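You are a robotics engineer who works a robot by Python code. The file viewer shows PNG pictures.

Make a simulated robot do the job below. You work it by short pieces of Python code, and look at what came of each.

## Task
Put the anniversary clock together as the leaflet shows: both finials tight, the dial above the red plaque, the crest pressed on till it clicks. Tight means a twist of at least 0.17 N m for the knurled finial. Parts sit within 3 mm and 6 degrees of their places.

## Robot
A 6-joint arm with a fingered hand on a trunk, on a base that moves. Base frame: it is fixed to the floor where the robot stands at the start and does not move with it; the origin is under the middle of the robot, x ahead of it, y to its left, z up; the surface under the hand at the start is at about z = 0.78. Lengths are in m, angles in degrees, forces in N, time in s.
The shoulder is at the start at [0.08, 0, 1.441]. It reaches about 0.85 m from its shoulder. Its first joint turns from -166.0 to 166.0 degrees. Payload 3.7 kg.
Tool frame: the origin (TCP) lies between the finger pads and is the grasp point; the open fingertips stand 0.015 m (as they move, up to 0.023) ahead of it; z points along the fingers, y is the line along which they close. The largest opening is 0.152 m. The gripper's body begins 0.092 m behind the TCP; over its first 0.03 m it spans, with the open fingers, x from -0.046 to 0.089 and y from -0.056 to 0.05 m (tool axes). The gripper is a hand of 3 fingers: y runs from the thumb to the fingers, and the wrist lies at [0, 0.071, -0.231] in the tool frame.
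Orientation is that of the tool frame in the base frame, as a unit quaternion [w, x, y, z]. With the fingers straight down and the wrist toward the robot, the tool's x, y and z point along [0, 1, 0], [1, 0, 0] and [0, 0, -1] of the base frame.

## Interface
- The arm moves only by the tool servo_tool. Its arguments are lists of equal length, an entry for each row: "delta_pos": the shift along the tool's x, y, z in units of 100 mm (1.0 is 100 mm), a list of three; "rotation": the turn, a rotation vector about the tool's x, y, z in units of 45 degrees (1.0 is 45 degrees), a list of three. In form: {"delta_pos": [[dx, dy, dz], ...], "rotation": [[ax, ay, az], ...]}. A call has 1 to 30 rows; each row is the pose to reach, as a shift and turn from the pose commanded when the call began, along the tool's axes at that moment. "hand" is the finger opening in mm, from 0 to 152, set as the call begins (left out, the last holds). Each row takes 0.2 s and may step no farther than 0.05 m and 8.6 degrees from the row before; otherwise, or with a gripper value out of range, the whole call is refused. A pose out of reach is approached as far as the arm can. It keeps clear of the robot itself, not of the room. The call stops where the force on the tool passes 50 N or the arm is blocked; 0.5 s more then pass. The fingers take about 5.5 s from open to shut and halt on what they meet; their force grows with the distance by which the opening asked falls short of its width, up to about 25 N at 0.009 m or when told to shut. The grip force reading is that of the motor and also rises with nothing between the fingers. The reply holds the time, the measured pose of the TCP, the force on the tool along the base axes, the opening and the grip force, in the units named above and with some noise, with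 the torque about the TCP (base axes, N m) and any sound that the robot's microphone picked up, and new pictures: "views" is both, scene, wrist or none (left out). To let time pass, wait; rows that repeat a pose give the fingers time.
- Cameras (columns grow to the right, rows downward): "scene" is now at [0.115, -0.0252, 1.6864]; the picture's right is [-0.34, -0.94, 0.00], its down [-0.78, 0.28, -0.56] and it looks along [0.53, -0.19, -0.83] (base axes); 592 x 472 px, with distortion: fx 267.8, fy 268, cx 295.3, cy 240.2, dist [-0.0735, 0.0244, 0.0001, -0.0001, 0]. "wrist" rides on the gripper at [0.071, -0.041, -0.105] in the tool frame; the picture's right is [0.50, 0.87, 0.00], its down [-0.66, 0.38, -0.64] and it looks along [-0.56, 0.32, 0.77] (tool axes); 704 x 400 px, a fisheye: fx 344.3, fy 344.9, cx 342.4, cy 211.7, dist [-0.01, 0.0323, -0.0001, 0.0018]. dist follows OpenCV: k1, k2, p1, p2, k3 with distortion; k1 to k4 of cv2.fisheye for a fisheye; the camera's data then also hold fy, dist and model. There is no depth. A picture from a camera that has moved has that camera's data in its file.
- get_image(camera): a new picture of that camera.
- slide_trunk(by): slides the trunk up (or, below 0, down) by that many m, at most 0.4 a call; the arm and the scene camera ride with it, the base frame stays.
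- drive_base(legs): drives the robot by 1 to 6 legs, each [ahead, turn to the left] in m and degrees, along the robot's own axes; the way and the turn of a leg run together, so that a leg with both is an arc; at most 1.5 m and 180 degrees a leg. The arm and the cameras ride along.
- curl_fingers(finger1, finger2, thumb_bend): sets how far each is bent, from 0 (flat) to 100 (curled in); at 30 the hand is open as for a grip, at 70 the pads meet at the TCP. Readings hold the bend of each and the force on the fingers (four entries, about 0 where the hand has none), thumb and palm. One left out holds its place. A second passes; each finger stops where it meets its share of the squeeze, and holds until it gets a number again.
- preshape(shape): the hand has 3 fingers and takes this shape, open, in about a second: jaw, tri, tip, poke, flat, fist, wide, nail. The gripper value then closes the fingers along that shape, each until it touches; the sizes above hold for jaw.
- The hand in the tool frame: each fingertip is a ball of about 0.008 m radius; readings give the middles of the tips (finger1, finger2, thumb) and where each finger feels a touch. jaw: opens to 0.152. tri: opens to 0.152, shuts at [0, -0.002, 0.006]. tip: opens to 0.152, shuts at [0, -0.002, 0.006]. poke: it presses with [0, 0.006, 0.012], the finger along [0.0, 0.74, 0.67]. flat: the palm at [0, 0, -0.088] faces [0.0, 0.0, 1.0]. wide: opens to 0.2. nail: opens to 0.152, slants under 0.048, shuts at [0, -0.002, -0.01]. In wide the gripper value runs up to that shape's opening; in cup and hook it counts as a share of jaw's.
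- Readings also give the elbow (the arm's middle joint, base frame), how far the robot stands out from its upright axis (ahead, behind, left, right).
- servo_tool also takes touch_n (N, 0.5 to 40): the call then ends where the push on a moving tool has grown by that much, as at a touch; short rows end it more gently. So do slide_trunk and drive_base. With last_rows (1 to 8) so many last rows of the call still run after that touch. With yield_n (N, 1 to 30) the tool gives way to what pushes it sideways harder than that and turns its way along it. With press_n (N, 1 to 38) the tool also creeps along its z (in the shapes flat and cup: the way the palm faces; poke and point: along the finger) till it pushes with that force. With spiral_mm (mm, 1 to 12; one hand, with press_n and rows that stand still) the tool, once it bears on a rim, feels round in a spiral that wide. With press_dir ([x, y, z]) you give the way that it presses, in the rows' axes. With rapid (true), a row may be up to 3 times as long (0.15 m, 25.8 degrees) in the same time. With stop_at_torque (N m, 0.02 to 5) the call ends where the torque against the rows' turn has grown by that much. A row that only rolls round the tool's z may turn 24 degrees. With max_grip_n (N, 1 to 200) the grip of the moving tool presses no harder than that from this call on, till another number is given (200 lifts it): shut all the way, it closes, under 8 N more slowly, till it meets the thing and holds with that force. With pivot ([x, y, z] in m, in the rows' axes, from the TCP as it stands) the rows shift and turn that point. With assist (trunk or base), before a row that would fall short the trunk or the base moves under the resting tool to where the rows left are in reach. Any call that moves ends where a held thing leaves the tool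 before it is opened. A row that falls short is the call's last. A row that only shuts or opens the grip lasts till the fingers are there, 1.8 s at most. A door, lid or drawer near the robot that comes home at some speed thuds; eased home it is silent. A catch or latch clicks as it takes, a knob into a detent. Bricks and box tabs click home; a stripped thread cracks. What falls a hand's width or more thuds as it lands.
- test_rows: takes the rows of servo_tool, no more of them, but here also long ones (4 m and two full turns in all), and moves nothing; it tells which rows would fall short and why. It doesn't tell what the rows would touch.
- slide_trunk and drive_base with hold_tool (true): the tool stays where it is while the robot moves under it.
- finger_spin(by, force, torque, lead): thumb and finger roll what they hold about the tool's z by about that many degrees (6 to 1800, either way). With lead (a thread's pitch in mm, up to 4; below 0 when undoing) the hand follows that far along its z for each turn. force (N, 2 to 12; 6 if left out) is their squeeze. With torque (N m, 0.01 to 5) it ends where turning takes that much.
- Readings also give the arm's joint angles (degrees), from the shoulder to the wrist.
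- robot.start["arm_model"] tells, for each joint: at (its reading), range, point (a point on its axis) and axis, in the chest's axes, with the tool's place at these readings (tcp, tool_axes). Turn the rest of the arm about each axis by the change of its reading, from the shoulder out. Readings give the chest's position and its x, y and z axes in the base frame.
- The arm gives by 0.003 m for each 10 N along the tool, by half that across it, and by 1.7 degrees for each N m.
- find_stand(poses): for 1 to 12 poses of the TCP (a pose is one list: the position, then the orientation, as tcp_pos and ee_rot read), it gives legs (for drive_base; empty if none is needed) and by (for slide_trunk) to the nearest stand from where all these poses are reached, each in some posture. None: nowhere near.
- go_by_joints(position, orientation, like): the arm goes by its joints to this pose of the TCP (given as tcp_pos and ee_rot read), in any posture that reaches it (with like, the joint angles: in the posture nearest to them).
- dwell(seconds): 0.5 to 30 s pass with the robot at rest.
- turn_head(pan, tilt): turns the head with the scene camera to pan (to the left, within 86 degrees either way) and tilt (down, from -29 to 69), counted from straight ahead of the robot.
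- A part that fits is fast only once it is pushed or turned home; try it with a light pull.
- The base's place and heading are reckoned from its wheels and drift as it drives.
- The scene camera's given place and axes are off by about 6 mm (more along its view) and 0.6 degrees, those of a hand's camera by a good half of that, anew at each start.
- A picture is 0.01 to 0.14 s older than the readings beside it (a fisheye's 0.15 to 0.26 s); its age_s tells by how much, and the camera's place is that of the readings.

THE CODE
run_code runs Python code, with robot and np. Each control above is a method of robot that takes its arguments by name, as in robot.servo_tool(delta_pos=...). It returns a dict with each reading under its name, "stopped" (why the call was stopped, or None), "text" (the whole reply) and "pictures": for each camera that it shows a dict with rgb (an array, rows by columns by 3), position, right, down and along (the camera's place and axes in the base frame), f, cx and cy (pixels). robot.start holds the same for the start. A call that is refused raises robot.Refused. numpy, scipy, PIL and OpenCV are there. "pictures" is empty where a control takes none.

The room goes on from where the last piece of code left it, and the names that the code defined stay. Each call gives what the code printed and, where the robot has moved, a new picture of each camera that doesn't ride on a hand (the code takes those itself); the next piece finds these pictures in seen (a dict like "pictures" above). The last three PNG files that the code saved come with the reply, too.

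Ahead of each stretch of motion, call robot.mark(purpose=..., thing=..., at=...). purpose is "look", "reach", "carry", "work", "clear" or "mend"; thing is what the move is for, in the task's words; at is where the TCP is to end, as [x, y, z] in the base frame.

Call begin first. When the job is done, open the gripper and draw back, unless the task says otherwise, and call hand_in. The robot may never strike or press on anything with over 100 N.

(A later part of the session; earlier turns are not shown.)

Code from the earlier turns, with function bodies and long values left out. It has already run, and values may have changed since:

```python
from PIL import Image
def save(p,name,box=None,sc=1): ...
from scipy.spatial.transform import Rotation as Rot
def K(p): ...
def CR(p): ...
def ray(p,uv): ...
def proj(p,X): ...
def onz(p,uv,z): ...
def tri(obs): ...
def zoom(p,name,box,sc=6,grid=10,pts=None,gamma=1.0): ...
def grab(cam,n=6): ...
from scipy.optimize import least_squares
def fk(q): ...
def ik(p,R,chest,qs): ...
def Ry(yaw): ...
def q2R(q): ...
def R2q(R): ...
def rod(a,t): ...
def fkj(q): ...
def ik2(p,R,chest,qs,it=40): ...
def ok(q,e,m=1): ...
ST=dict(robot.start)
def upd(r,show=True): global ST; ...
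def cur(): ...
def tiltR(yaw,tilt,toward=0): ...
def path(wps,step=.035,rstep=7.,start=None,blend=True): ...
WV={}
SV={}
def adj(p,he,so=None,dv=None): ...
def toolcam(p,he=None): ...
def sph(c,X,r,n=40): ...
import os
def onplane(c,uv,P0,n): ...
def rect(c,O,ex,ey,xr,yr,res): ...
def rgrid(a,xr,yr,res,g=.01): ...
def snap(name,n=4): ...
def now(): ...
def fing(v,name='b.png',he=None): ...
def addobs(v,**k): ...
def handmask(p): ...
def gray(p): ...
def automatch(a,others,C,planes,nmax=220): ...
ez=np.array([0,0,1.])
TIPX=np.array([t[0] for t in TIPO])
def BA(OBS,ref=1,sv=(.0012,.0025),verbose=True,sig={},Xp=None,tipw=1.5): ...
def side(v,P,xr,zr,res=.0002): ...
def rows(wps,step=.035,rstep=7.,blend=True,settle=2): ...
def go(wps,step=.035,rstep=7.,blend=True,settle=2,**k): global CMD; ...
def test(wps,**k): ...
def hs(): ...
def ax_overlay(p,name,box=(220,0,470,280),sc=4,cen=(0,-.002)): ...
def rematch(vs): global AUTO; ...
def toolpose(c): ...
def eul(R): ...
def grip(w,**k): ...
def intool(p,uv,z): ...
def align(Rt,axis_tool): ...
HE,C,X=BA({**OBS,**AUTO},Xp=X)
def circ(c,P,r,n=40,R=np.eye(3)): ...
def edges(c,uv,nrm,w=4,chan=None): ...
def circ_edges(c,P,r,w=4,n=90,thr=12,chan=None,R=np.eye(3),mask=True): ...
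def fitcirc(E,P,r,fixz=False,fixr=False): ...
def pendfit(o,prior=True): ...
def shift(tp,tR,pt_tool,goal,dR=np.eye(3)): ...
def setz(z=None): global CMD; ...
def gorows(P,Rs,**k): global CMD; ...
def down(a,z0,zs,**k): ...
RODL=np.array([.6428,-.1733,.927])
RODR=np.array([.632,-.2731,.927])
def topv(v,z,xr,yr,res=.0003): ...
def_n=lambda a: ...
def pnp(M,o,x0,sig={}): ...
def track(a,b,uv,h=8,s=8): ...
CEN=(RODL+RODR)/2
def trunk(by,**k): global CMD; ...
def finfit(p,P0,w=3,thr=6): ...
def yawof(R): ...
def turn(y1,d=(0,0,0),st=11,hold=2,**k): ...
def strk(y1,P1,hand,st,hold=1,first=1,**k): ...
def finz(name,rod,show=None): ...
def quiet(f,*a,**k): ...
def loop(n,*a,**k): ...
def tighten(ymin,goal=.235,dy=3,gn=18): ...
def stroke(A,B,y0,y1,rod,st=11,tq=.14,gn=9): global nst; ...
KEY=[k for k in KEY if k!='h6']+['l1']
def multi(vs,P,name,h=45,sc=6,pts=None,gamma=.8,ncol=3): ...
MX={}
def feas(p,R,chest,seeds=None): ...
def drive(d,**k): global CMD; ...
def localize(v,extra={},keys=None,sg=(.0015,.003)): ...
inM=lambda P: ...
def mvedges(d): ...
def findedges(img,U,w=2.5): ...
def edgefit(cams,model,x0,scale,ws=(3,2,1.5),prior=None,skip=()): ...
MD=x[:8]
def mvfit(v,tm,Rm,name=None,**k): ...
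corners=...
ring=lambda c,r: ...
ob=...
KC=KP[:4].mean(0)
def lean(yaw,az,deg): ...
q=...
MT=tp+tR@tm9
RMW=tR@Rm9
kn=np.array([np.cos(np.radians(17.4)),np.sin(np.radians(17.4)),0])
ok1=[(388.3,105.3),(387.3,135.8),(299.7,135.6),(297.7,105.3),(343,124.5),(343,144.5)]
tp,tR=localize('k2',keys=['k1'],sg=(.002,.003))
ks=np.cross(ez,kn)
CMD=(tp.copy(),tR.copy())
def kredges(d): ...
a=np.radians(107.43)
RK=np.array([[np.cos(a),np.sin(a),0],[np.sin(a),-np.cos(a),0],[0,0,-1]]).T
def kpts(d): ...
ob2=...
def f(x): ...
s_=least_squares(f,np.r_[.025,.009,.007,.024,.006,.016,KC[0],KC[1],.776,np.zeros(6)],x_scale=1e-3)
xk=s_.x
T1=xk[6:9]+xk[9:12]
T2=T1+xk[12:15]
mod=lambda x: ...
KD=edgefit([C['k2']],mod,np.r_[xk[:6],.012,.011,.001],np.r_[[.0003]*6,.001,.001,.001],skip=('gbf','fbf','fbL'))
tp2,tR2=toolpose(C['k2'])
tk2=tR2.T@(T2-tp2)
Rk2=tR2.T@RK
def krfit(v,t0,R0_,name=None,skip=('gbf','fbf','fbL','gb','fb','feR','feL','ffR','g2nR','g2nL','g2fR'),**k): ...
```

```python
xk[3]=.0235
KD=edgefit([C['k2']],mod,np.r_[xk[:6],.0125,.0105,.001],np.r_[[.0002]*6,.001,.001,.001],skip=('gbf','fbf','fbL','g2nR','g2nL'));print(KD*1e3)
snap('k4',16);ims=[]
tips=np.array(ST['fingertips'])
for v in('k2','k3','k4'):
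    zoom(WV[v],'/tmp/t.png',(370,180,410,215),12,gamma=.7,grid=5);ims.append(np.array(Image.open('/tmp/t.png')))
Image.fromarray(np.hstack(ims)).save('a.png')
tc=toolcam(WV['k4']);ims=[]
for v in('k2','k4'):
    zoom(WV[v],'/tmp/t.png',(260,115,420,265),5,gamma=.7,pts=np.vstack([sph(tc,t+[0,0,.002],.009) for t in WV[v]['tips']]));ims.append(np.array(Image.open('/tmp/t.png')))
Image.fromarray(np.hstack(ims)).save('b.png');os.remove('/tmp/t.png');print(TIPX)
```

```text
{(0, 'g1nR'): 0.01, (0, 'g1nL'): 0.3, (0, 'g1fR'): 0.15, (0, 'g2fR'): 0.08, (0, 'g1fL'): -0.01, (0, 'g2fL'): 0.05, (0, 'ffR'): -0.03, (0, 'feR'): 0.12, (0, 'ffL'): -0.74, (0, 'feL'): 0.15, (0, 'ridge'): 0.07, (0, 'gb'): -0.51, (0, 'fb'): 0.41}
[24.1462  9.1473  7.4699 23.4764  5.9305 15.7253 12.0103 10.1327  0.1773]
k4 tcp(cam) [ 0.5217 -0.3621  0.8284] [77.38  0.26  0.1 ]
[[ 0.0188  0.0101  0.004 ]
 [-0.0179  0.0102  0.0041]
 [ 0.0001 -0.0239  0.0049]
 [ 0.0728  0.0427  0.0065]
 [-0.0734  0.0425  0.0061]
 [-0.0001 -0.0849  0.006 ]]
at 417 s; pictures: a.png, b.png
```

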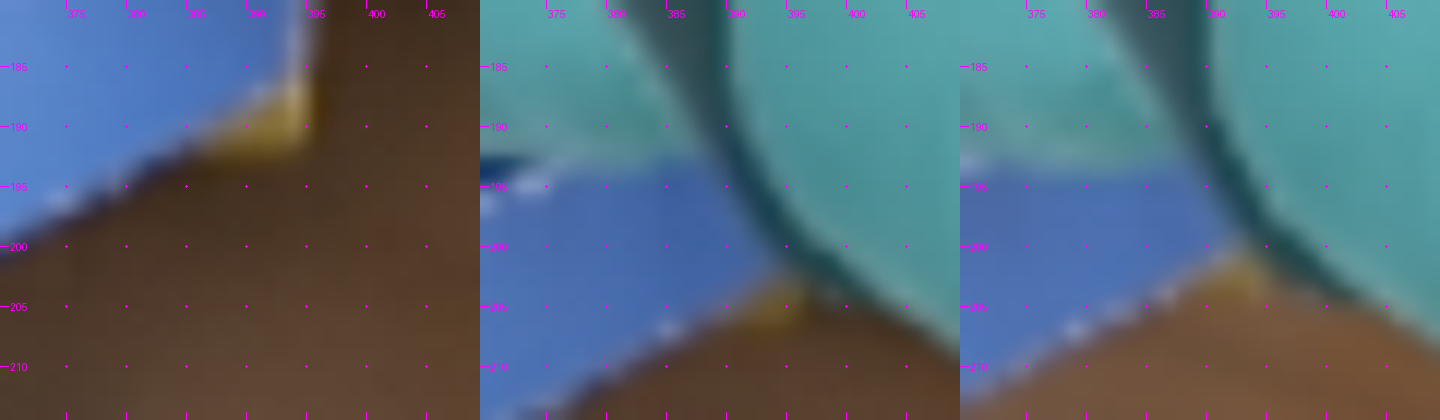

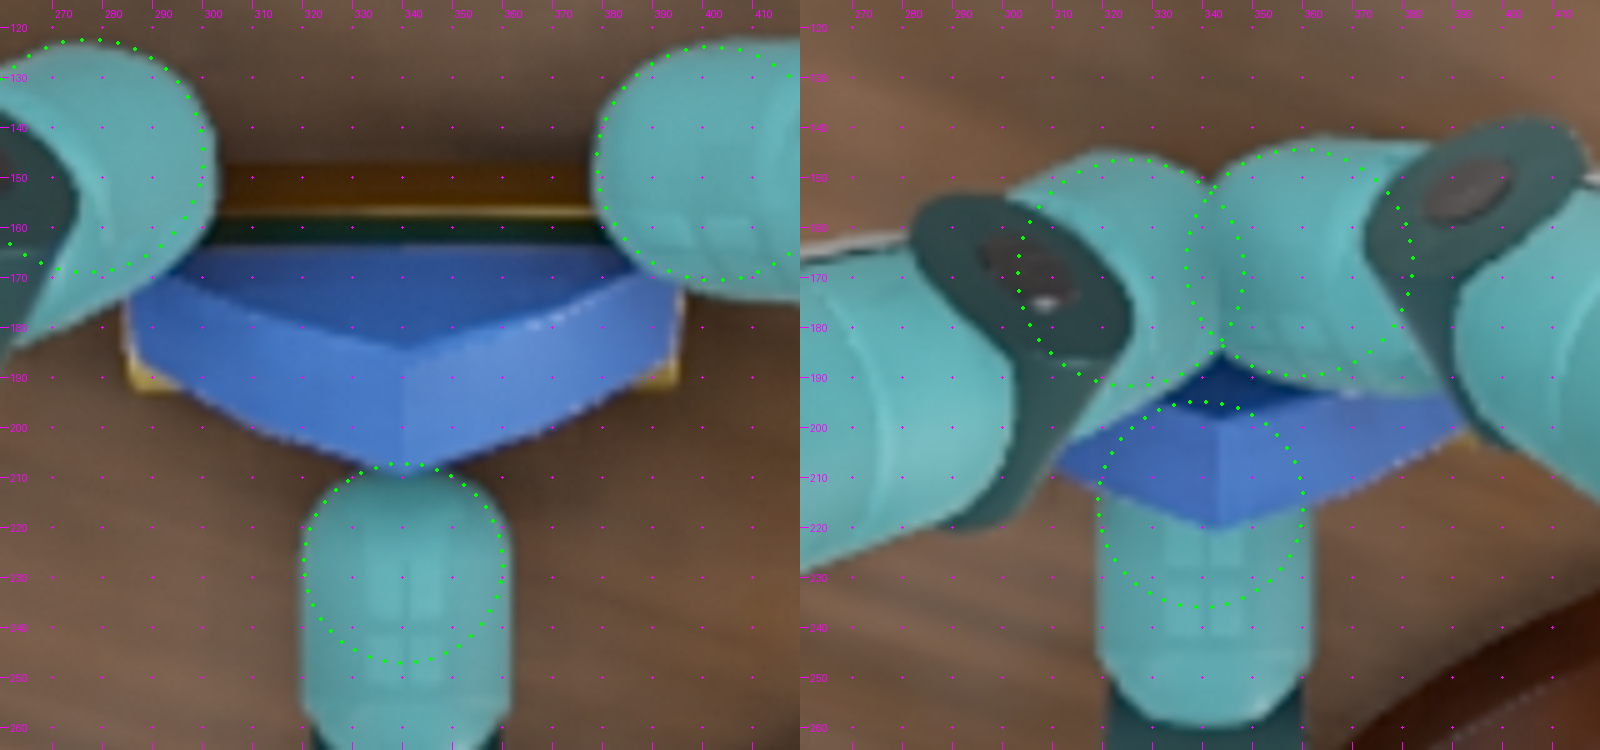

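```python
tc=toolcam(WV['k4']);KM=kpts(KD)[[1,4,5]];u2=np.array([(395.4,192.5),(340,184.7),(340,209)]);bias=u2-proj(tc,tk2+KM@Rk2.T);print(bias)
def pose(x):
    R=Rk2@Rot.from_rotvec(x[3:]).as_matrix();return Rk2@x[:3],R
def krfit(v,uv,x0,sg,name=None):
    E0=kredges(KD);E0={k:E0[k] for k in('g1nR','g1nL','g1fR','g1fL','g2fL','ridge')}
    for q in('g1nR','g1nL'): E0[q]=E0[q][0]+(E0[q]-E0[q][0])*(.25 if q=='g1nR' else .6)
    E0['g2fL']=E0['g2fL'][:6]
    pf=lambda x:np.r_[((proj(tc,pose(x)[0]+KM@pose(x)[1].T)+bias-uv)/.4).ravel(),(x-x0)/sg]
    s=least_squares(pf,x0,x_scale=sg);x=s.x;print('pts',x[:3]*1e3,np.degrees(x[3:]),np.round(s.fun[:6]*.4,1))
    for w in(2,1.5):
        E={k:findedges(np.asarray(WV[v]['rgb'],float),proj(tc,pose(x)[0]+P@pose(x)[1].T),w) for k,P in E0.items()}
        g=lambda x:np.r_[np.concatenate([np.sum((proj(tc,pose(x)[0]+E0[k]@pose(x)[1].T)-e[:,:2])*e[:,2:4],1)*(e[:,4]>3)/.5 for k,e in E.items()]),pf(x)]
        s=least_squares(g,x,x_scale=sg);x=s.x
    sd=np.sqrt(np.diag(np.linalg.inv(s.jac.T@s.jac)));print(v,x[:3]*1e3,np.degrees(x[3:]),'sd',sd[:3]*1e3,np.degrees(sd[3:]))
    if name: zoom(WV[v],name,(290,175,410,235),9,gamma=.7,pts=proj(tc,pose(x)[0]+np.vstack(list(E0.values())+[KM])@pose(x)[1].T))
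    return x
sgl=np.r_[.005,.005,.005,.15,.1,.1];sgt=np.r_[.005,.002,.0012,.08,.06,.06];x0=np.r_[.001,.009,.0217,0,0,0]
u3=np.array([(396.7,206.6),(344.5,201.5),(344.3,224.7)]);u4=np.array([(395.2,204.4),(343.3,198.3),(343,220.8)])
krfit('k3',u3,x0,sgl);krfit('k3',u3,x0,sgt);krfit('k4',u4,x0,sgl);xK=krfit('k4',u4,x0,sgt,'a.png')
print([Rk2.T@(t+[0,0,.002])*1e3 for t in tips])
```

```text
[[ 0.8203  0.2338]
 [-0.0927 -0.0952]
 [-0.1868 -0.1567]]
pts [ 0.9012 11.4907 20.7516] [-1.0565 -1.801   0.0572] [ 0. -0.  0.  0. -0. -0.]
k3 [ 1.1626 10.4827 20.1295] [-0.0322 -0.5727  0.9536] sd [0.173  1.1308 1.1449] [0.6164 0.4196 0.5824]
pts [ 1.0017 11.5057 20.9657] [-0.6882 -1.5445  0.2027] [ 0.  -0.   0.   0.1 -0.1 -0.1]
k3 [ 1.2194 10.8934 20.5542] [-0.2022 -0.4607  0.8028] sd [0.1516 0.7793 0.7848] [0.5118 0.3861 0.4813]
pts [ 0.9451 12.2753 24.2303] [-0.4783 -0.5096  0.6271] [ 0.  -0.   0.1 -0.1 -0.1  0.1]
k4 [ 1.6704 12.9415 25.6159] [0.6396 1.2593 1.0984] sd [0.1838 1.1957 1.2375] [0.6474 0.4518 0.6128]
pts [ 0.6871 10.5419 22.2434] [-0.1563 -1.0584  1.3102] [ 0.1 -0.1  0.2 -0.2 -0.3  0.3]
k4 [ 1.4862 10.9147 23.5194] [1.5179 0.8967 1.8729] sd [0.1511 0.7777 0.8033] [0.5107 0.3924 0.4867]
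[array([ 7.5509, -3.8897,  8.3657]), array([-0.354 , 20.6433,  7.7864]), array([-5.8484, -3.0693,  8.2016])]
at 417 s; pictures: a.png
```

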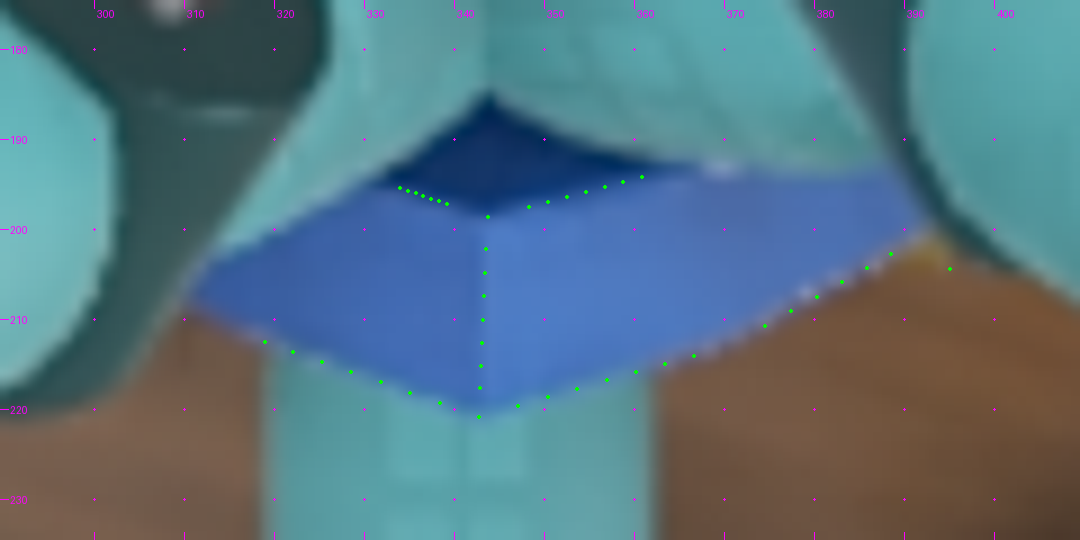

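```python
xK=np.r_[.0013,.0108,.0233,np.radians([1.,.5,1.4])];tk,Rk=pose(xK)
a=np.radians(83.7);RT=np.array([[np.cos(a),np.sin(a),0],[np.sin(a),-np.cos(a),0],[0,0,-1]]).T
Rg=RT@Rk.T;Pg=MT-Rg@tk;print(Pg,eul(Rg))
qn=np.array([20,36,0,67,-41,-111,-86.])
for bx in(.14,.13,.12,.11): print(bx,[None if (q:=feas(Pg+[0,0,z],Rg,(bx,0,1.4716))) is None else round(q[5],1) for z in(-.008,0,.01,.015,.02,.03)])
Rz=lambda d:Rot.from_rotvec([0,0,np.radians(d)]).as_matrix()
W=[((.528,-.355,.95),None),((.565,-.305,1.04),None),((Pg[0],Pg[1],1.05),Rz(23)@Rg)]
if test(W):
    go(W,step=.03);hs();snap('k5');tp,tR=localize('k5',keys=KEY+['m7','m8'],sg=(.004,.005));save(WV['k5'],'w.png',None,2)
```

```text
[ 0.6271 -0.2235  1.0178] [55.14 -0.72 -0.44]
0.14 [np.float64(-109.9), np.float64(-111.0), np.float64(-112.5), np.float64(-113.2), np.float64(-113.9), None]
0.13 [np.float64(-108.9), np.float64(-110.1), np.float64(-111.5), np.float64(-112.2), np.float64(-112.9), None]
0.12 [np.float64(-107.7), np.float64(-109.0), np.float64(-110.5), np.float64(-111.2), np.float64(-111.9), np.float64(-113.3)]
0.11 [np.float64(-106.4), np.float64(-107.7), np.float64(-109.2), np.float64(-110.0), np.float64(-110.7), np.float64(-112.2)]
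every row is in reach
t 420.6 p [0.6269, -0.2269, 1.051] yaw/tilt [77.9 -0.6 -0.1] F [0.5, -0.1, 0.3] T [-0.04, 0.01, -0.02] w 0.0051 gf 14.1 q [25.1, 17.7, 0.0, 108.0, -41.3, -108.8, -122.5] chz 1.4716  
    touch : [[0.0026, 0.0026, 0.0105], [-0.015, 0.0099, 0.0103], None]
    joints allow a turn about the tool's z of : [10.0, -50.0]
  cmd [ 0.6271 -0.2235  1.05  ] read-cmd [-0.1703 -3.3672  1.    ] cam-cmd [-1.4011 -3.0684  1.1874]
tips [[0.0071, 0.0046, 0.0064], [-0.0181, 0.01, 0.0057], [0.0006, -0.0065, 0.0041]] ff [16.7, 19.6, 0.0, 0.0, 0.0, 0.0] bend [70.0, 64.0, 70.0]
k5 tcp(cam) [ 0.6257 -0.2266  1.0512] [77.96 -0.71 -0.19]
k5 n 90 med 0.049 corr [-0.5616  1.1607  0.8306] sd [0.1769 0.1264 0.1817] tcp [ 0.6251 -0.2256  1.052 ] [78.01 -0.73 -0.32] tcp-cmd [-1.9324 -2.0744  2.0034]
at 421 s; pictures: scene, w.png
```

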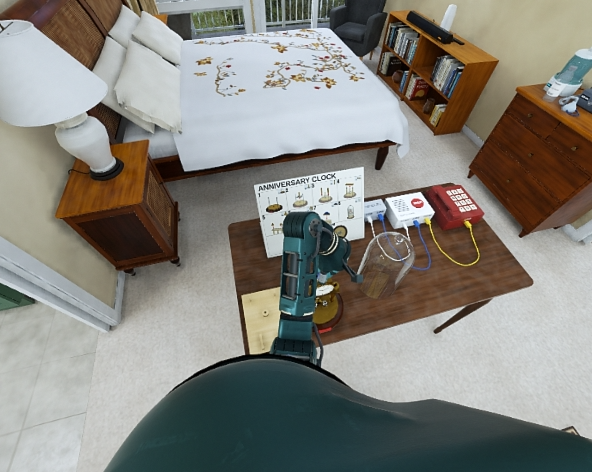

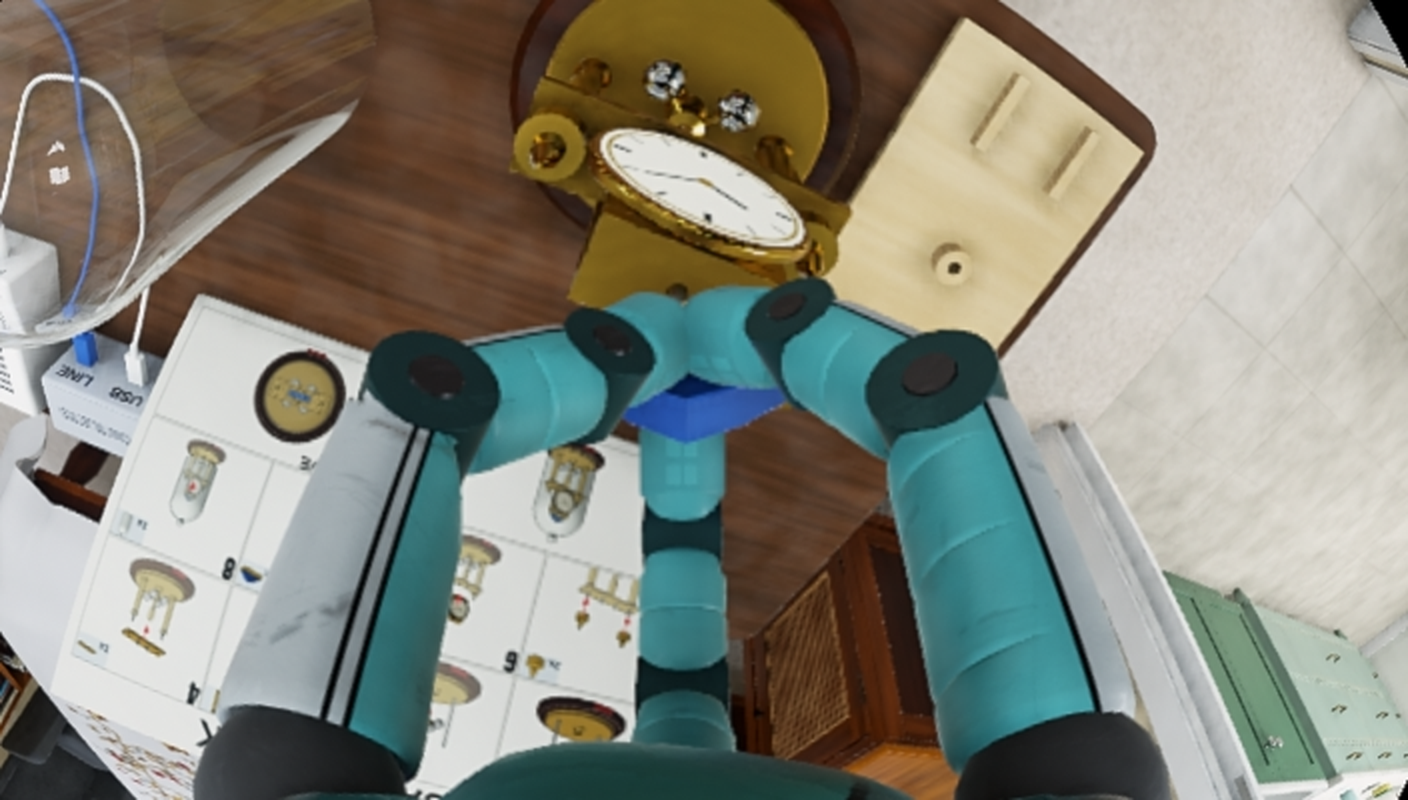

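```python
CMD=(tp.copy(),tR.copy())
r=drive(-.09,hold_tool=True);SV['k6']=grab('scene',10);snap('k6');tp,tR=localize('k6',keys=KEY+['m7','m8','k5'],sg=(.005,.008));CMD=(tp.copy(),tR.copy())
W=[(Pg+[0,0,.02],Rz(6)@Rg),(Pg+[0,0,.012],Rg)]
if not r['stopped'] and test(W+[(Pg-[0,0,.01],Rg)]):
    go(W,step=.01,rstep=6);hs();snap('k7',8);tp,tR=localize('k7',keys=KEY+['m7','m8','k5','k6'],sg=(.005,.008));save(WV['k7'],'w.png',None,2)
    mc=[MT+RMW@[sx*MD[0],sy*MD[1],0] for sx in np.linspace(-1,1,11) for sy in(-1,1)]+[MT+RMW@[sx*MD[0],sy*MD[1],0] for sy in np.linspace(-1,1,7) for sx in(-1,1)]+[MT,MT+[0,0,.006]]
    zoom(C['k7'],'a.png',(260,100,420,240),7,gamma=.7,pts=np.vstack([proj(C['k7'],mc),proj(tc,tk+KM@Rk.T)]))
    print('crest rel',(tp+tR@tk-MT)@RT*1e3,Rot.from_matrix(RT.T@tR@Rk).as_euler('ZYX',degrees=True))
```

```text
t 422.9 p [0.6263, -0.2259, 1.0521] yaw/tilt [77.9 -1.1 -0.3] F [0.2, 0.4, 0.1] T [0.02, 0.01, 0.01] w 0.0051 gf 14.0 q [20.3, 30.3, 0.0, 86.6, -41.0, -104.6, -112.9] chz 1.4719  
    touch : [[0.0033, 0.0018, 0.0097], [-0.0152, 0.0099, 0.0102], None]
base [ 0.2242 -0.0007  0.1   ] [ 0.1351  0.0024 -0.1   ]
k6 tcp(cam) [ 0.6266 -0.2255  1.0509] [77.82 -1.15 -0.15]
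k6 n 190 med 0.045 corr [-1.8191  0.8656  0.3096] sd [0.0867 0.0496 0.0611] tcp [ 0.6249 -0.2248  1.0512] [77.89 -1.19 -0.26] tcp-cmd [-0.2845  0.8537 -0.7603]
every row is in reach
t 424.6 p [0.6308, -0.226, 1.0313] yaw/tilt [55.2 -0.6 -0.5] F [-0.1, 0.2, -1.0] T [0.02, 0.01, 0.0] w 0.005 gf 14.4 q [20.0, 34.8, 0.0, 73.5, -42.8, -112.8, -90.5] chz 1.4729  
    touch : [[0.0033, 0.0026, 0.01], [-0.0152, 0.0096, 0.01], None]
    joints allow a turn about the tool's z of : [0.0, -80.0]
  cmd [ 0.6271 -0.2235  1.0298] read-cmd [ 3.7297 -2.4672  1.4782] cam-cmd [ 2.6316 -2.512   1.6284]
tips [[0.0071, 0.0046, 0.0064], [-0.0181, 0.01, 0.0057], [0.0006, -0.0065, 0.0041]] ff [16.9, 19.8, 0.0, 0.0, 0.0, 0.1] bend [70.0, 64.0, 70.0]
k7 tcp(cam) [ 0.6297 -0.226   1.0315] [55.21 -0.68 -0.55]
k7 n 73 med 0.062 corr [-0.3468  2.6398 -1.4221] sd [0.1452 0.0918 0.1094] tcp [ 0.6294 -0.2234  1.0301] [55.38 -0.72 -0.66] tcp-cmd [2.3748 0.1365 0.2721]
crest rel [  0.3485   2.3477 -12.2704] [-0.2322 -0.2306 -0.0186]
at 425 s; pictures: scene, w.png, a.png
```

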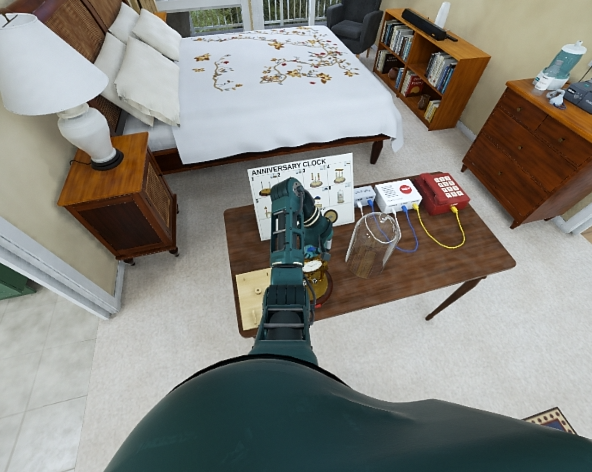

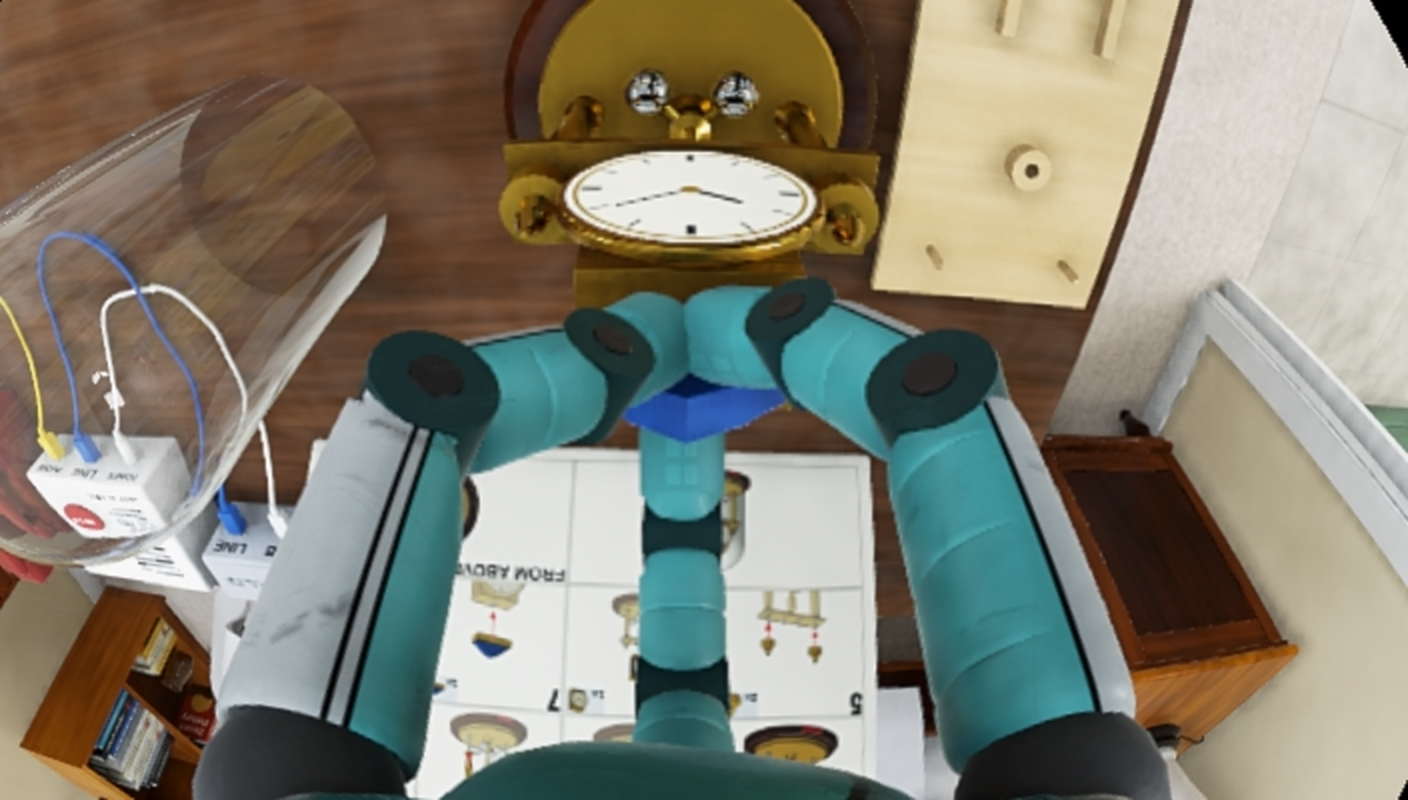

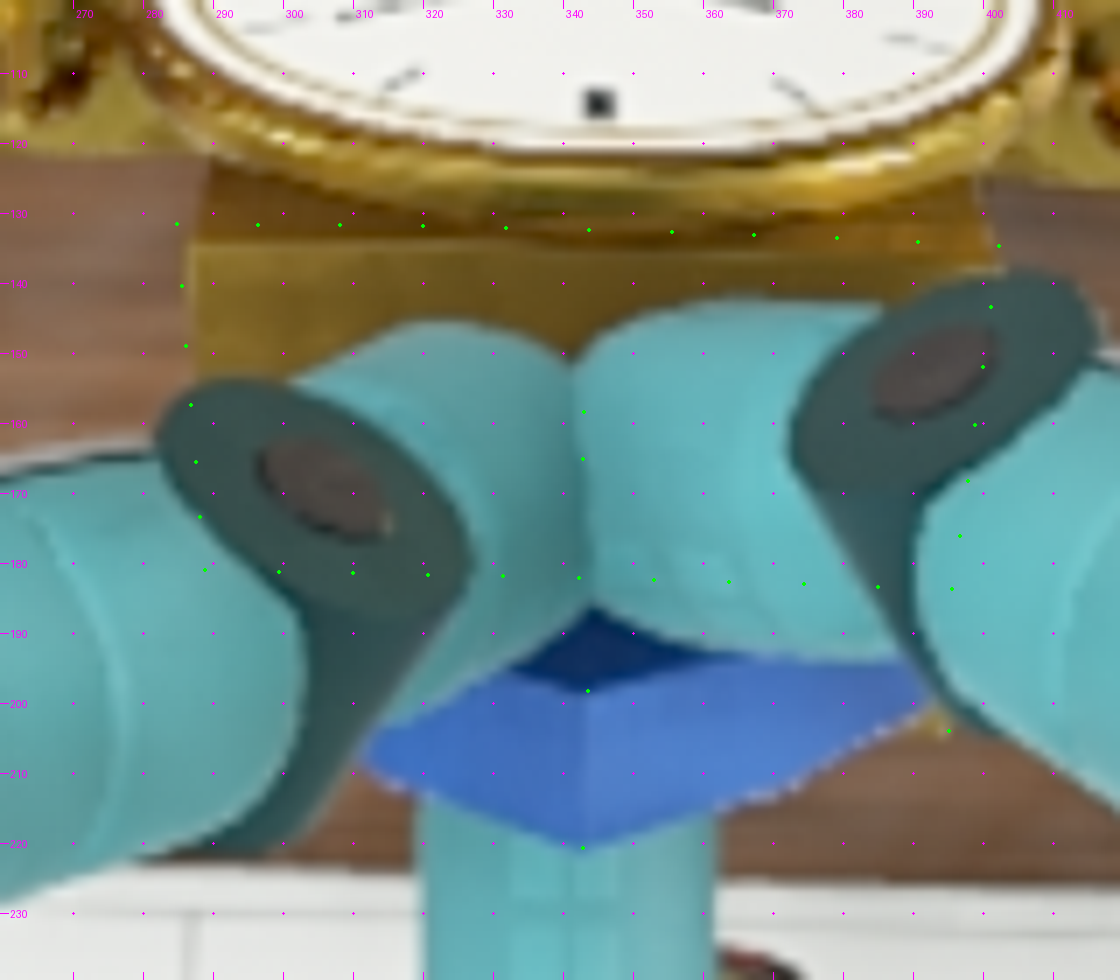

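```python
mpts=lambda:np.vstack([mc,corners,[np.r_[RODR[:2],.948],np.r_[RODL[:2],.948]],[MT+RMW@(inM(MX[k])/1e3) for k in('hub','m12','m6','m3','m9')],ring(np.r_[CEN[:2],.807],.0737)])
for v,nm in(('k5','a.png'),('k6','b.png'),('k7','c.png')): zoom(C[v],nm,(240,20,450,170),6,gamma=.7,pts=proj(C[v],mpts()))
```

```text
at 425 s; pictures: a.png, b.png, c.png
```

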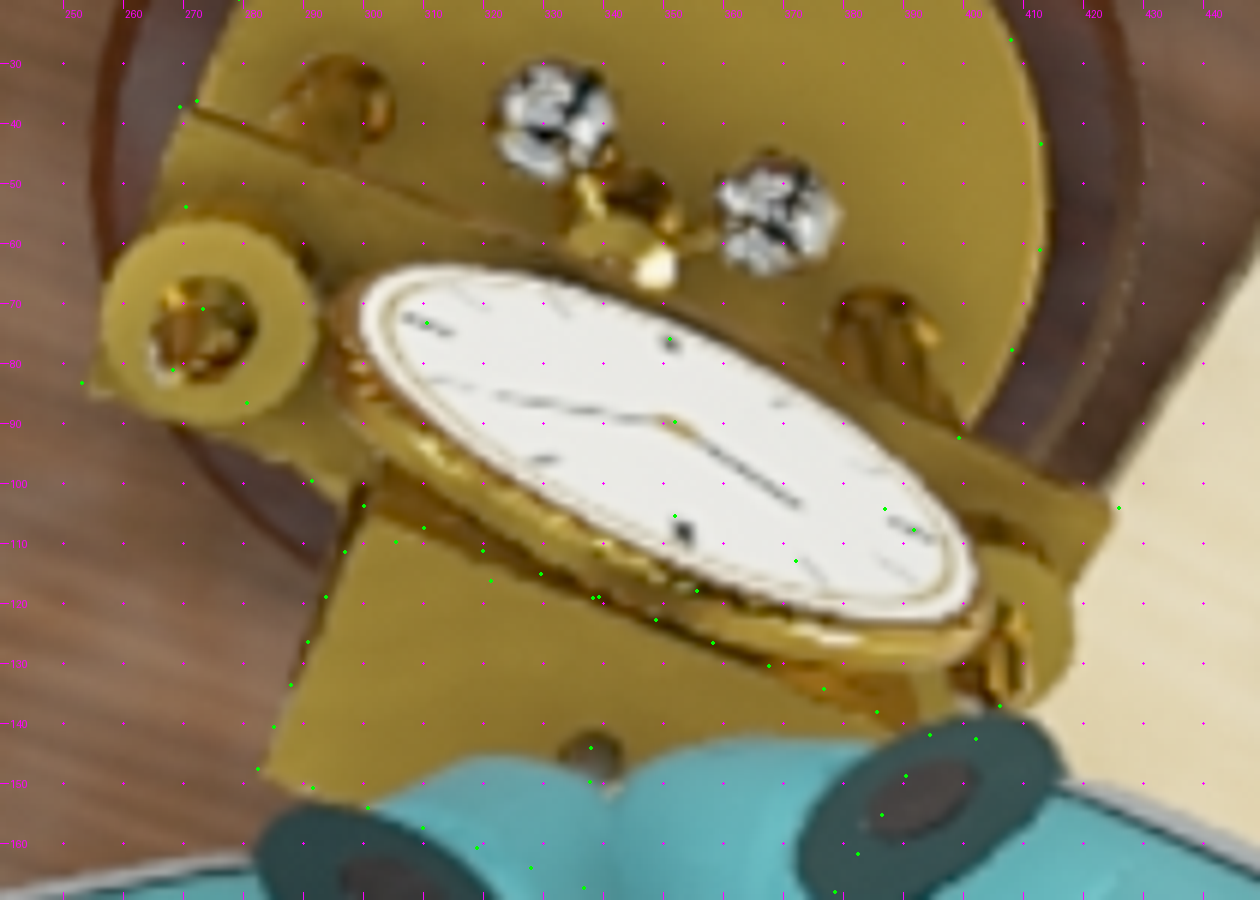

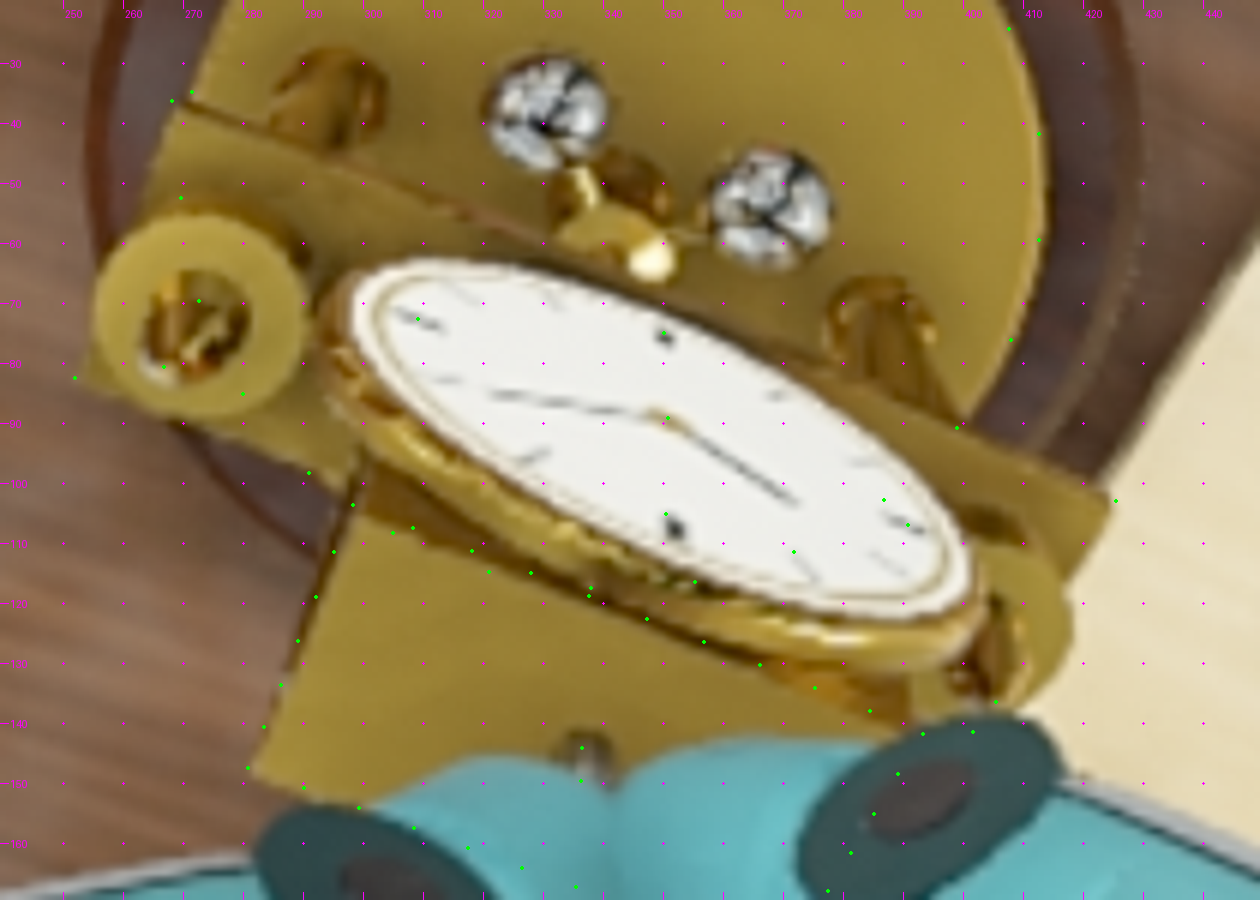

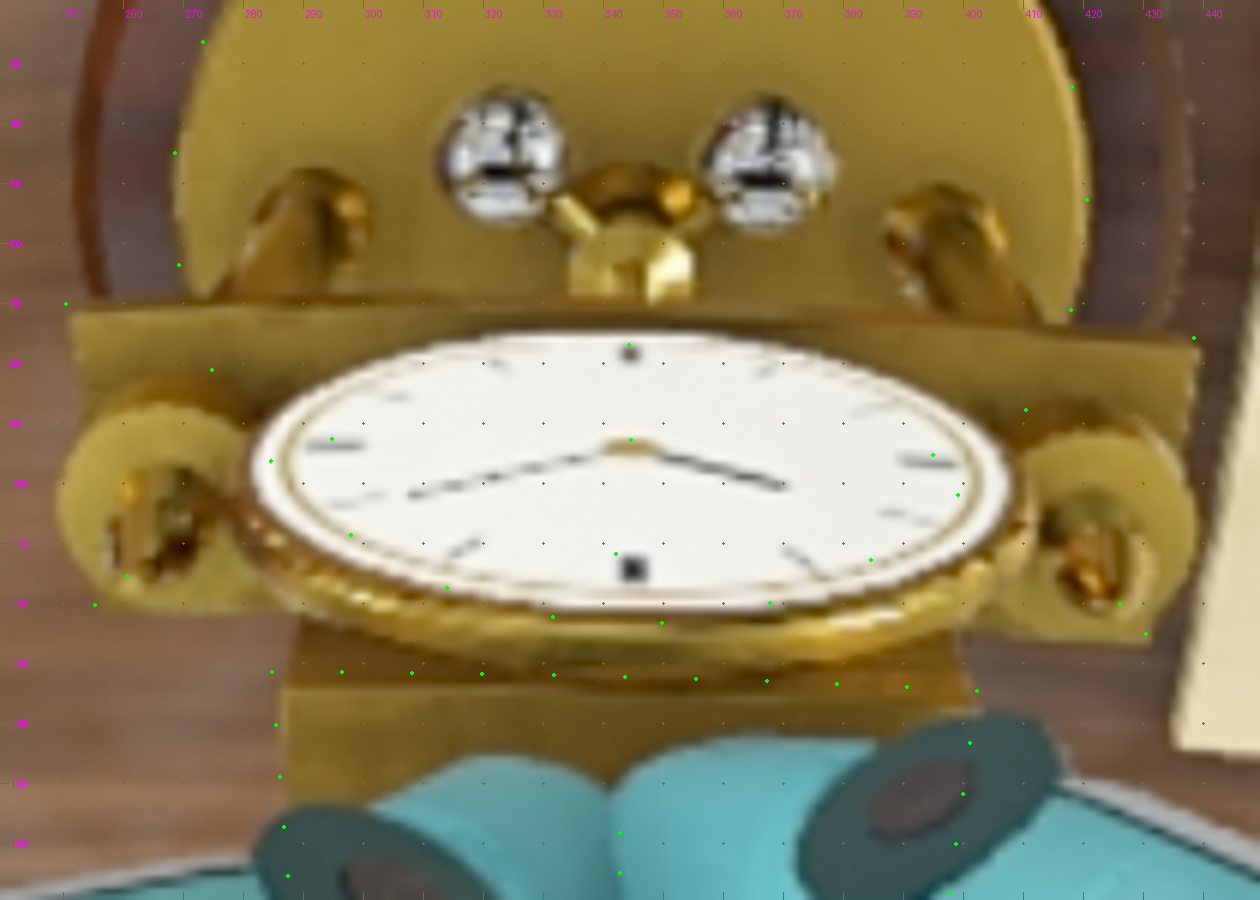

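```python
CMD=(tp.copy(),tR.copy());P0=tp-RT[:,1]*.0012-RT[:,0]*.0001
r=down((P0,tR),.0123,[.0108,.009,.008,.007,.006,.005,.004,.003,.002,.001,0,-.001,-.002],touch_n=2.5);hs()
def kcheck(v):
    snap(v,8);tp,tR=localize(v,keys=KEY+['m7','m8','k5','k6','k7'],sg=(.004,.006))
    print('crest rel',(tp+tR@tk-MT)@RT*1e3,Rot.from_matrix(RT.T@tR@Rk).as_euler('ZYX',degrees=True),'ridge',track(WV['k7'],WV[v],(343,212),h=11,s=8))
    zoom(C[v],'a.png',(260,100,420,240),7,gamma=.7,pts=np.vstack([proj(C[v],mc),proj(tc,tk+KM@Rk.T)]));return tp,tR
tp,tR=kcheck('k8')
```

```text
t 427.5 p [0.6293, -0.2255, 1.019] yaw/tilt [55.3 -0.7 -0.6] F [0.3, 0.6, 0.1] T [-0.03, 0.0, -0.01] w 0.0048 gf 16.7 q [20.0, 34.2, 0.0, 72.4, -42.3, -111.3, -89.2] chz 1.4729 STOP stopped in row 12: the force on the tool changed by as much as was asked; the commanded pose now lies on the row's line, as far along as the tool got
    touch : [None, [-0.0152, 0.01, 0.013], None]
    joints allow a turn about the tool's z of : [0.0, -90.0]
    heard : snap
    stopped in row 12 : the force on the tool changed by as much as was asked; the commanded pose now lies on the row's line, as far along as the tool got
cmd z 1.01935216274175
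tips [[0.0071, 0.0046, 0.0064], [-0.0181, 0.01, 0.0057], [0.0001, -0.0052, 0.0063]] ff [0.0, 21.8, 0.1, 0.0, 0.0, 0.1] bend [70.0, 64.0, 70.0]
k8 tcp(cam) [ 0.6293 -0.2247  1.0203] [55.28 -0.7  -0.71]
k8 n 133 med 0.067 corr [-1.1596  1.2582 -1.4054] sd [0.1088 0.0533 0.0828] tcp [ 0.6283 -0.2234  1.019 ] [55.28 -0.8  -0.67] tcp-cmd [ 0.0351 -0.0442 -0.3216]
crest rel [ 0.191   1.2243 -1.2239] [-0.1341 -0.2265 -0.1045] ridge (array([343.2978, 211.9502]), np.float32(0.98823357))
at 427 s; pictures: scene, a.png
```

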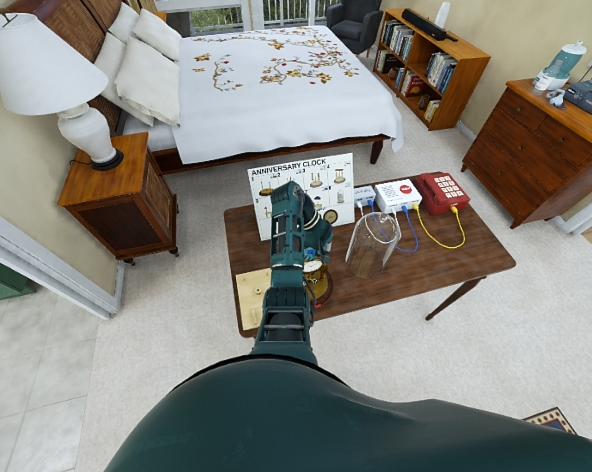

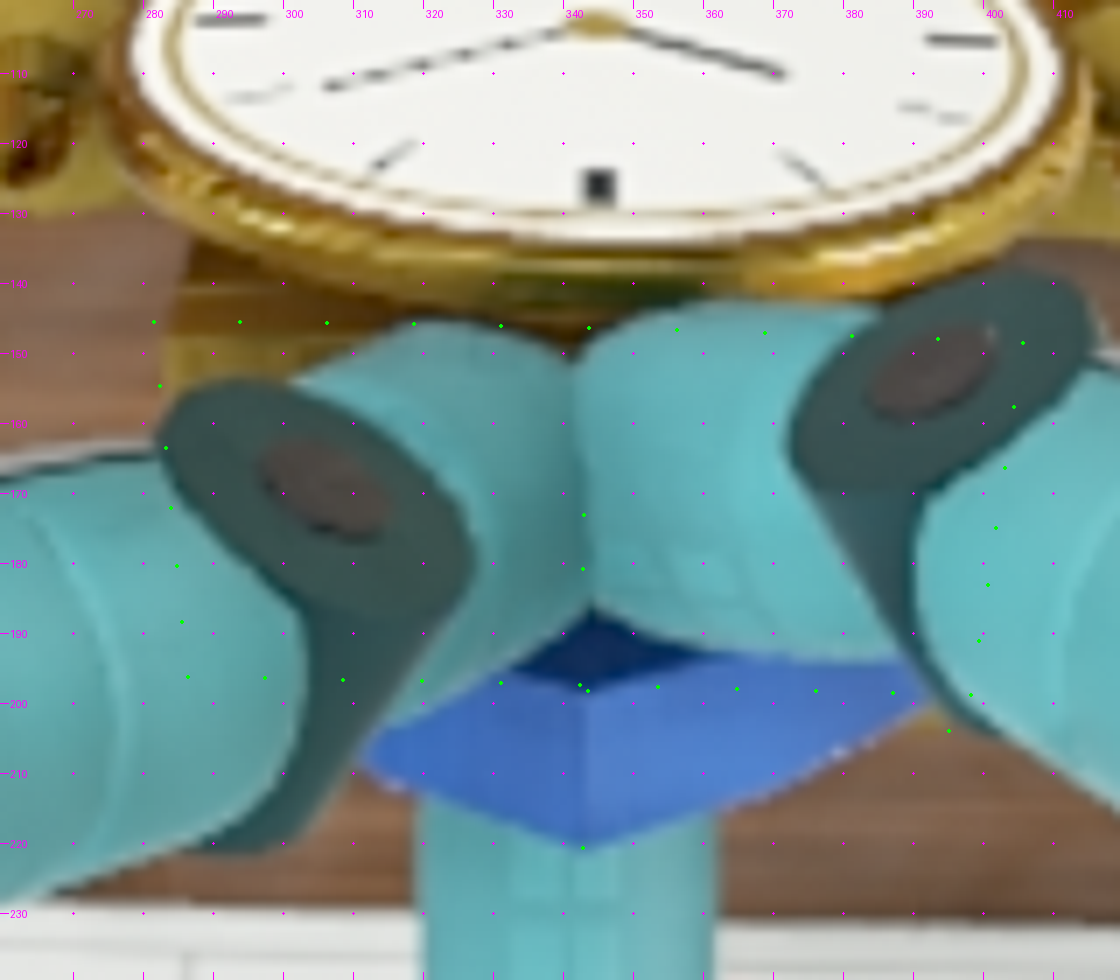

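```python
CMD=(tp.copy(),tR.copy());K8=tp.copy()
robot.mark(purpose='work',thing='crest',at=[float(tp[0]),float(tp[1]),float(tp[2]-.001)])
r=gorows([K8-[0,0,d] for d in(.001,.002,.003,.0035,.0035,.0035)],tR);hs();tp,tR_=kcheck('k9')
```

```text
t 428.7 p [0.6292, -0.2255, 1.019] yaw/tilt [55.2 -0.8 -0.7] F [0.7, 0.1, 3.8] T [-0.03, -0.09, 0.01] w 0.0048 gf 19.9 q [20.0, 34.0, 0.0, 72.5, -42.2, -111.2, -89.1] chz 1.4729  
    mean force : [1.02, 0.11, 4.41]
    touch : [[0.0028, 0.0028, 0.01], [-0.0151, 0.0104, 0.012], None]
    joints allow a turn about the tool's z of : [0.0, -90.0]
tips [[0.0071, 0.0046, 0.0064], [-0.0181, 0.01, 0.0057], [-0.0004, -0.0047, 0.0052]] ff [19.9, 25.5, 0.0, 0.0, 0.1, 0.0] bend [70.0, 64.0, 70.0]
k9 tcp(cam) [ 0.6288 -0.2241  1.0206] [55.26 -0.93 -0.64]
k9 n 126 med 0.068 corr [-0.8082  1.2023 -1.6272] sd [0.1123 0.0561 0.0842] tcp [ 0.6281 -0.2232  1.0191] [55.27 -1.   -0.8 ] tcp-cmd [-0.1999  0.1921  3.5837]
crest rel [ 0.3153  1.0884 -1.346 ] [-0.1288 -0.3357 -0.3122] ridge (array([343.2256, 212.0325]), np.float32(0.9920316))
at 429 s; pictures: scene, a.png
```

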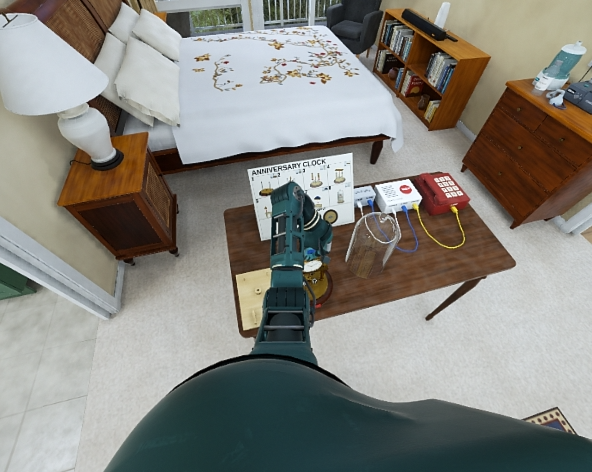

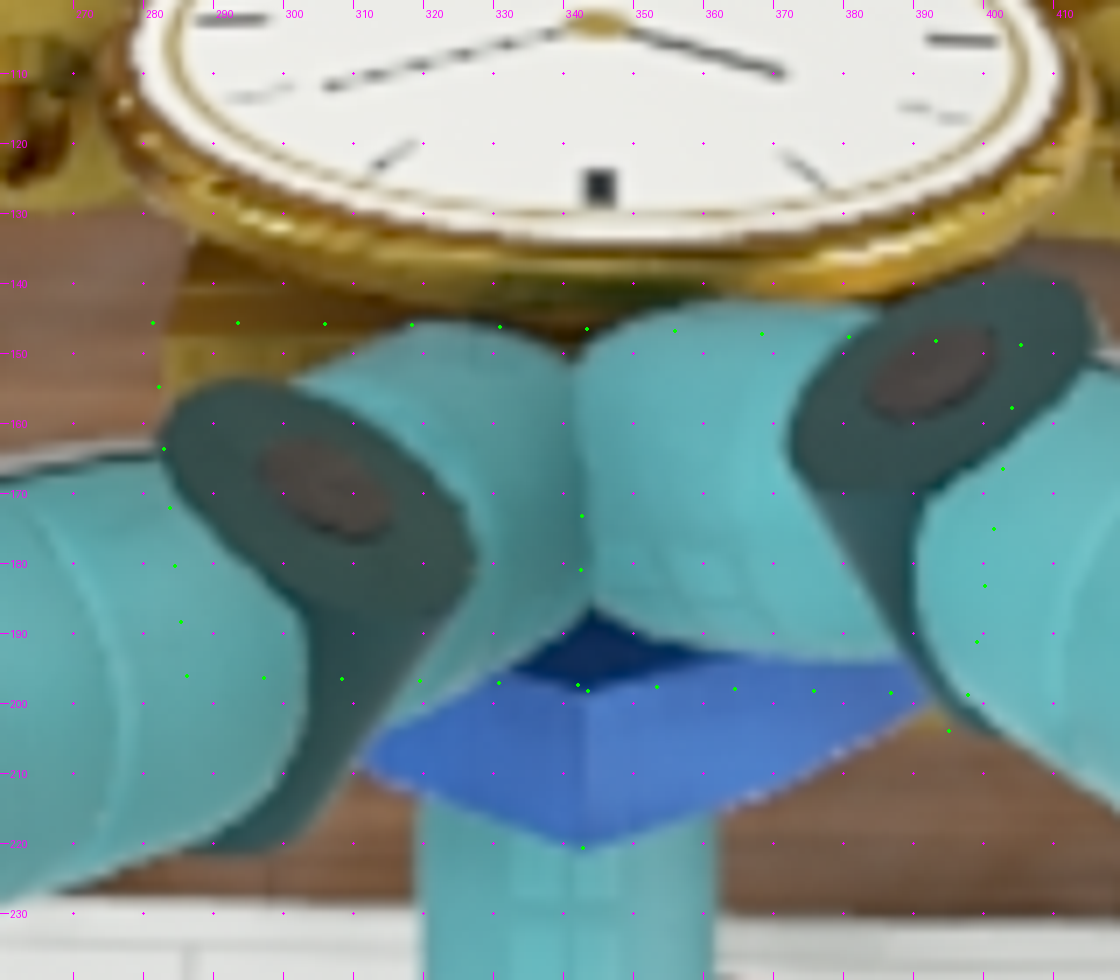

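```python
r=gorows([K8-[0,0,d] for d in(.005,.0065,.008,.008,.008)],tR);snap('k10');print(track(WV['k8'],WV['k10'],(345,126),h=8),track(WV['k8'],WV['k10'],(343,212),h=11))
r=gorows([K8-[0,0,d] for d in(.005,.002,0,-.001,-.0015,-.0015,-.0015,-.0015)],tR);hs();tp,tR_=kcheck('k11');print(track(WV['k8'],WV['k11'],(345,126),h=8))
```

```text
t 429.8 p [0.6291, -0.2254, 1.0187] yaw/tilt [55.2 -1.3 -0.9] F [0.4, 0.0, 13.3] T [-0.02, -0.14, -0.05] w 0.005 gf 19.9 q [20.1, 34.0, 0.0, 72.5, -42.1, -110.8, -88.7] chz 1.4716  
    mean force : [0.71, 0.49, 13.52]
    touch : [[0.0029, 0.0029, 0.0102], [-0.0149, 0.0104, 0.0135], None]
    joints allow a turn about the tool's z of : [10.0, -90.0]
k10 tcp(cam) [ 0.6293 -0.2249  1.0195] [55.15 -1.35 -0.86]
(array([345.0488, 126.1203]), np.float32(0.9786087)) (array([342.8653, 212.3825]), np.float32(0.98390967))
t 431.5 p [0.6299, -0.224, 1.0193] yaw/tilt [55.2 -0.5 -0.6] F [-0.1, 0.4, -3.6] T [-0.01, 0.01, 0.02] w 0.0048 gf 19.6 q [20.0, 34.1, 0.0, 72.6, -42.3, -111.6, -89.4] chz 1.4715  
    mean force : [0.23, 0.13, -3.84]
    touch : [None, [-0.0146, 0.0099, 0.0107], None]
    joints allow a turn about the tool's z of : [0.0, -80.0]
tips [[0.0071, 0.0046, 0.0064], [-0.0181, 0.01, 0.0057], [-0.0004, -0.0047, 0.0052]] ff [0.0, 23.5, 0.0, 0.0, 0.1, 0.0] bend [70.0, 64.0, 70.0]
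k11 tcp(cam) [ 0.6277 -0.2244  1.0191] [55.18 -0.56 -0.58]
k11 n 141 med 0.084 corr [-0.2273  1.2505  0.2914] sd [0.1071 0.056  0.0781] tcp [ 0.6276 -0.2232  1.0195] [55.24 -0.62 -0.62] tcp-cmd [-0.6952  0.2238 -1.0645]
crest rel [ 0.343   0.4362 -1.6246] [-0.0971 -0.1937  0.0774] ridge (array([343.1962, 211.7085]), np.float32(0.9801314))
(array([344.9448, 126.023 ]), np.float32(0.9989395))
at 432 s; pictures: scene, a.png
```

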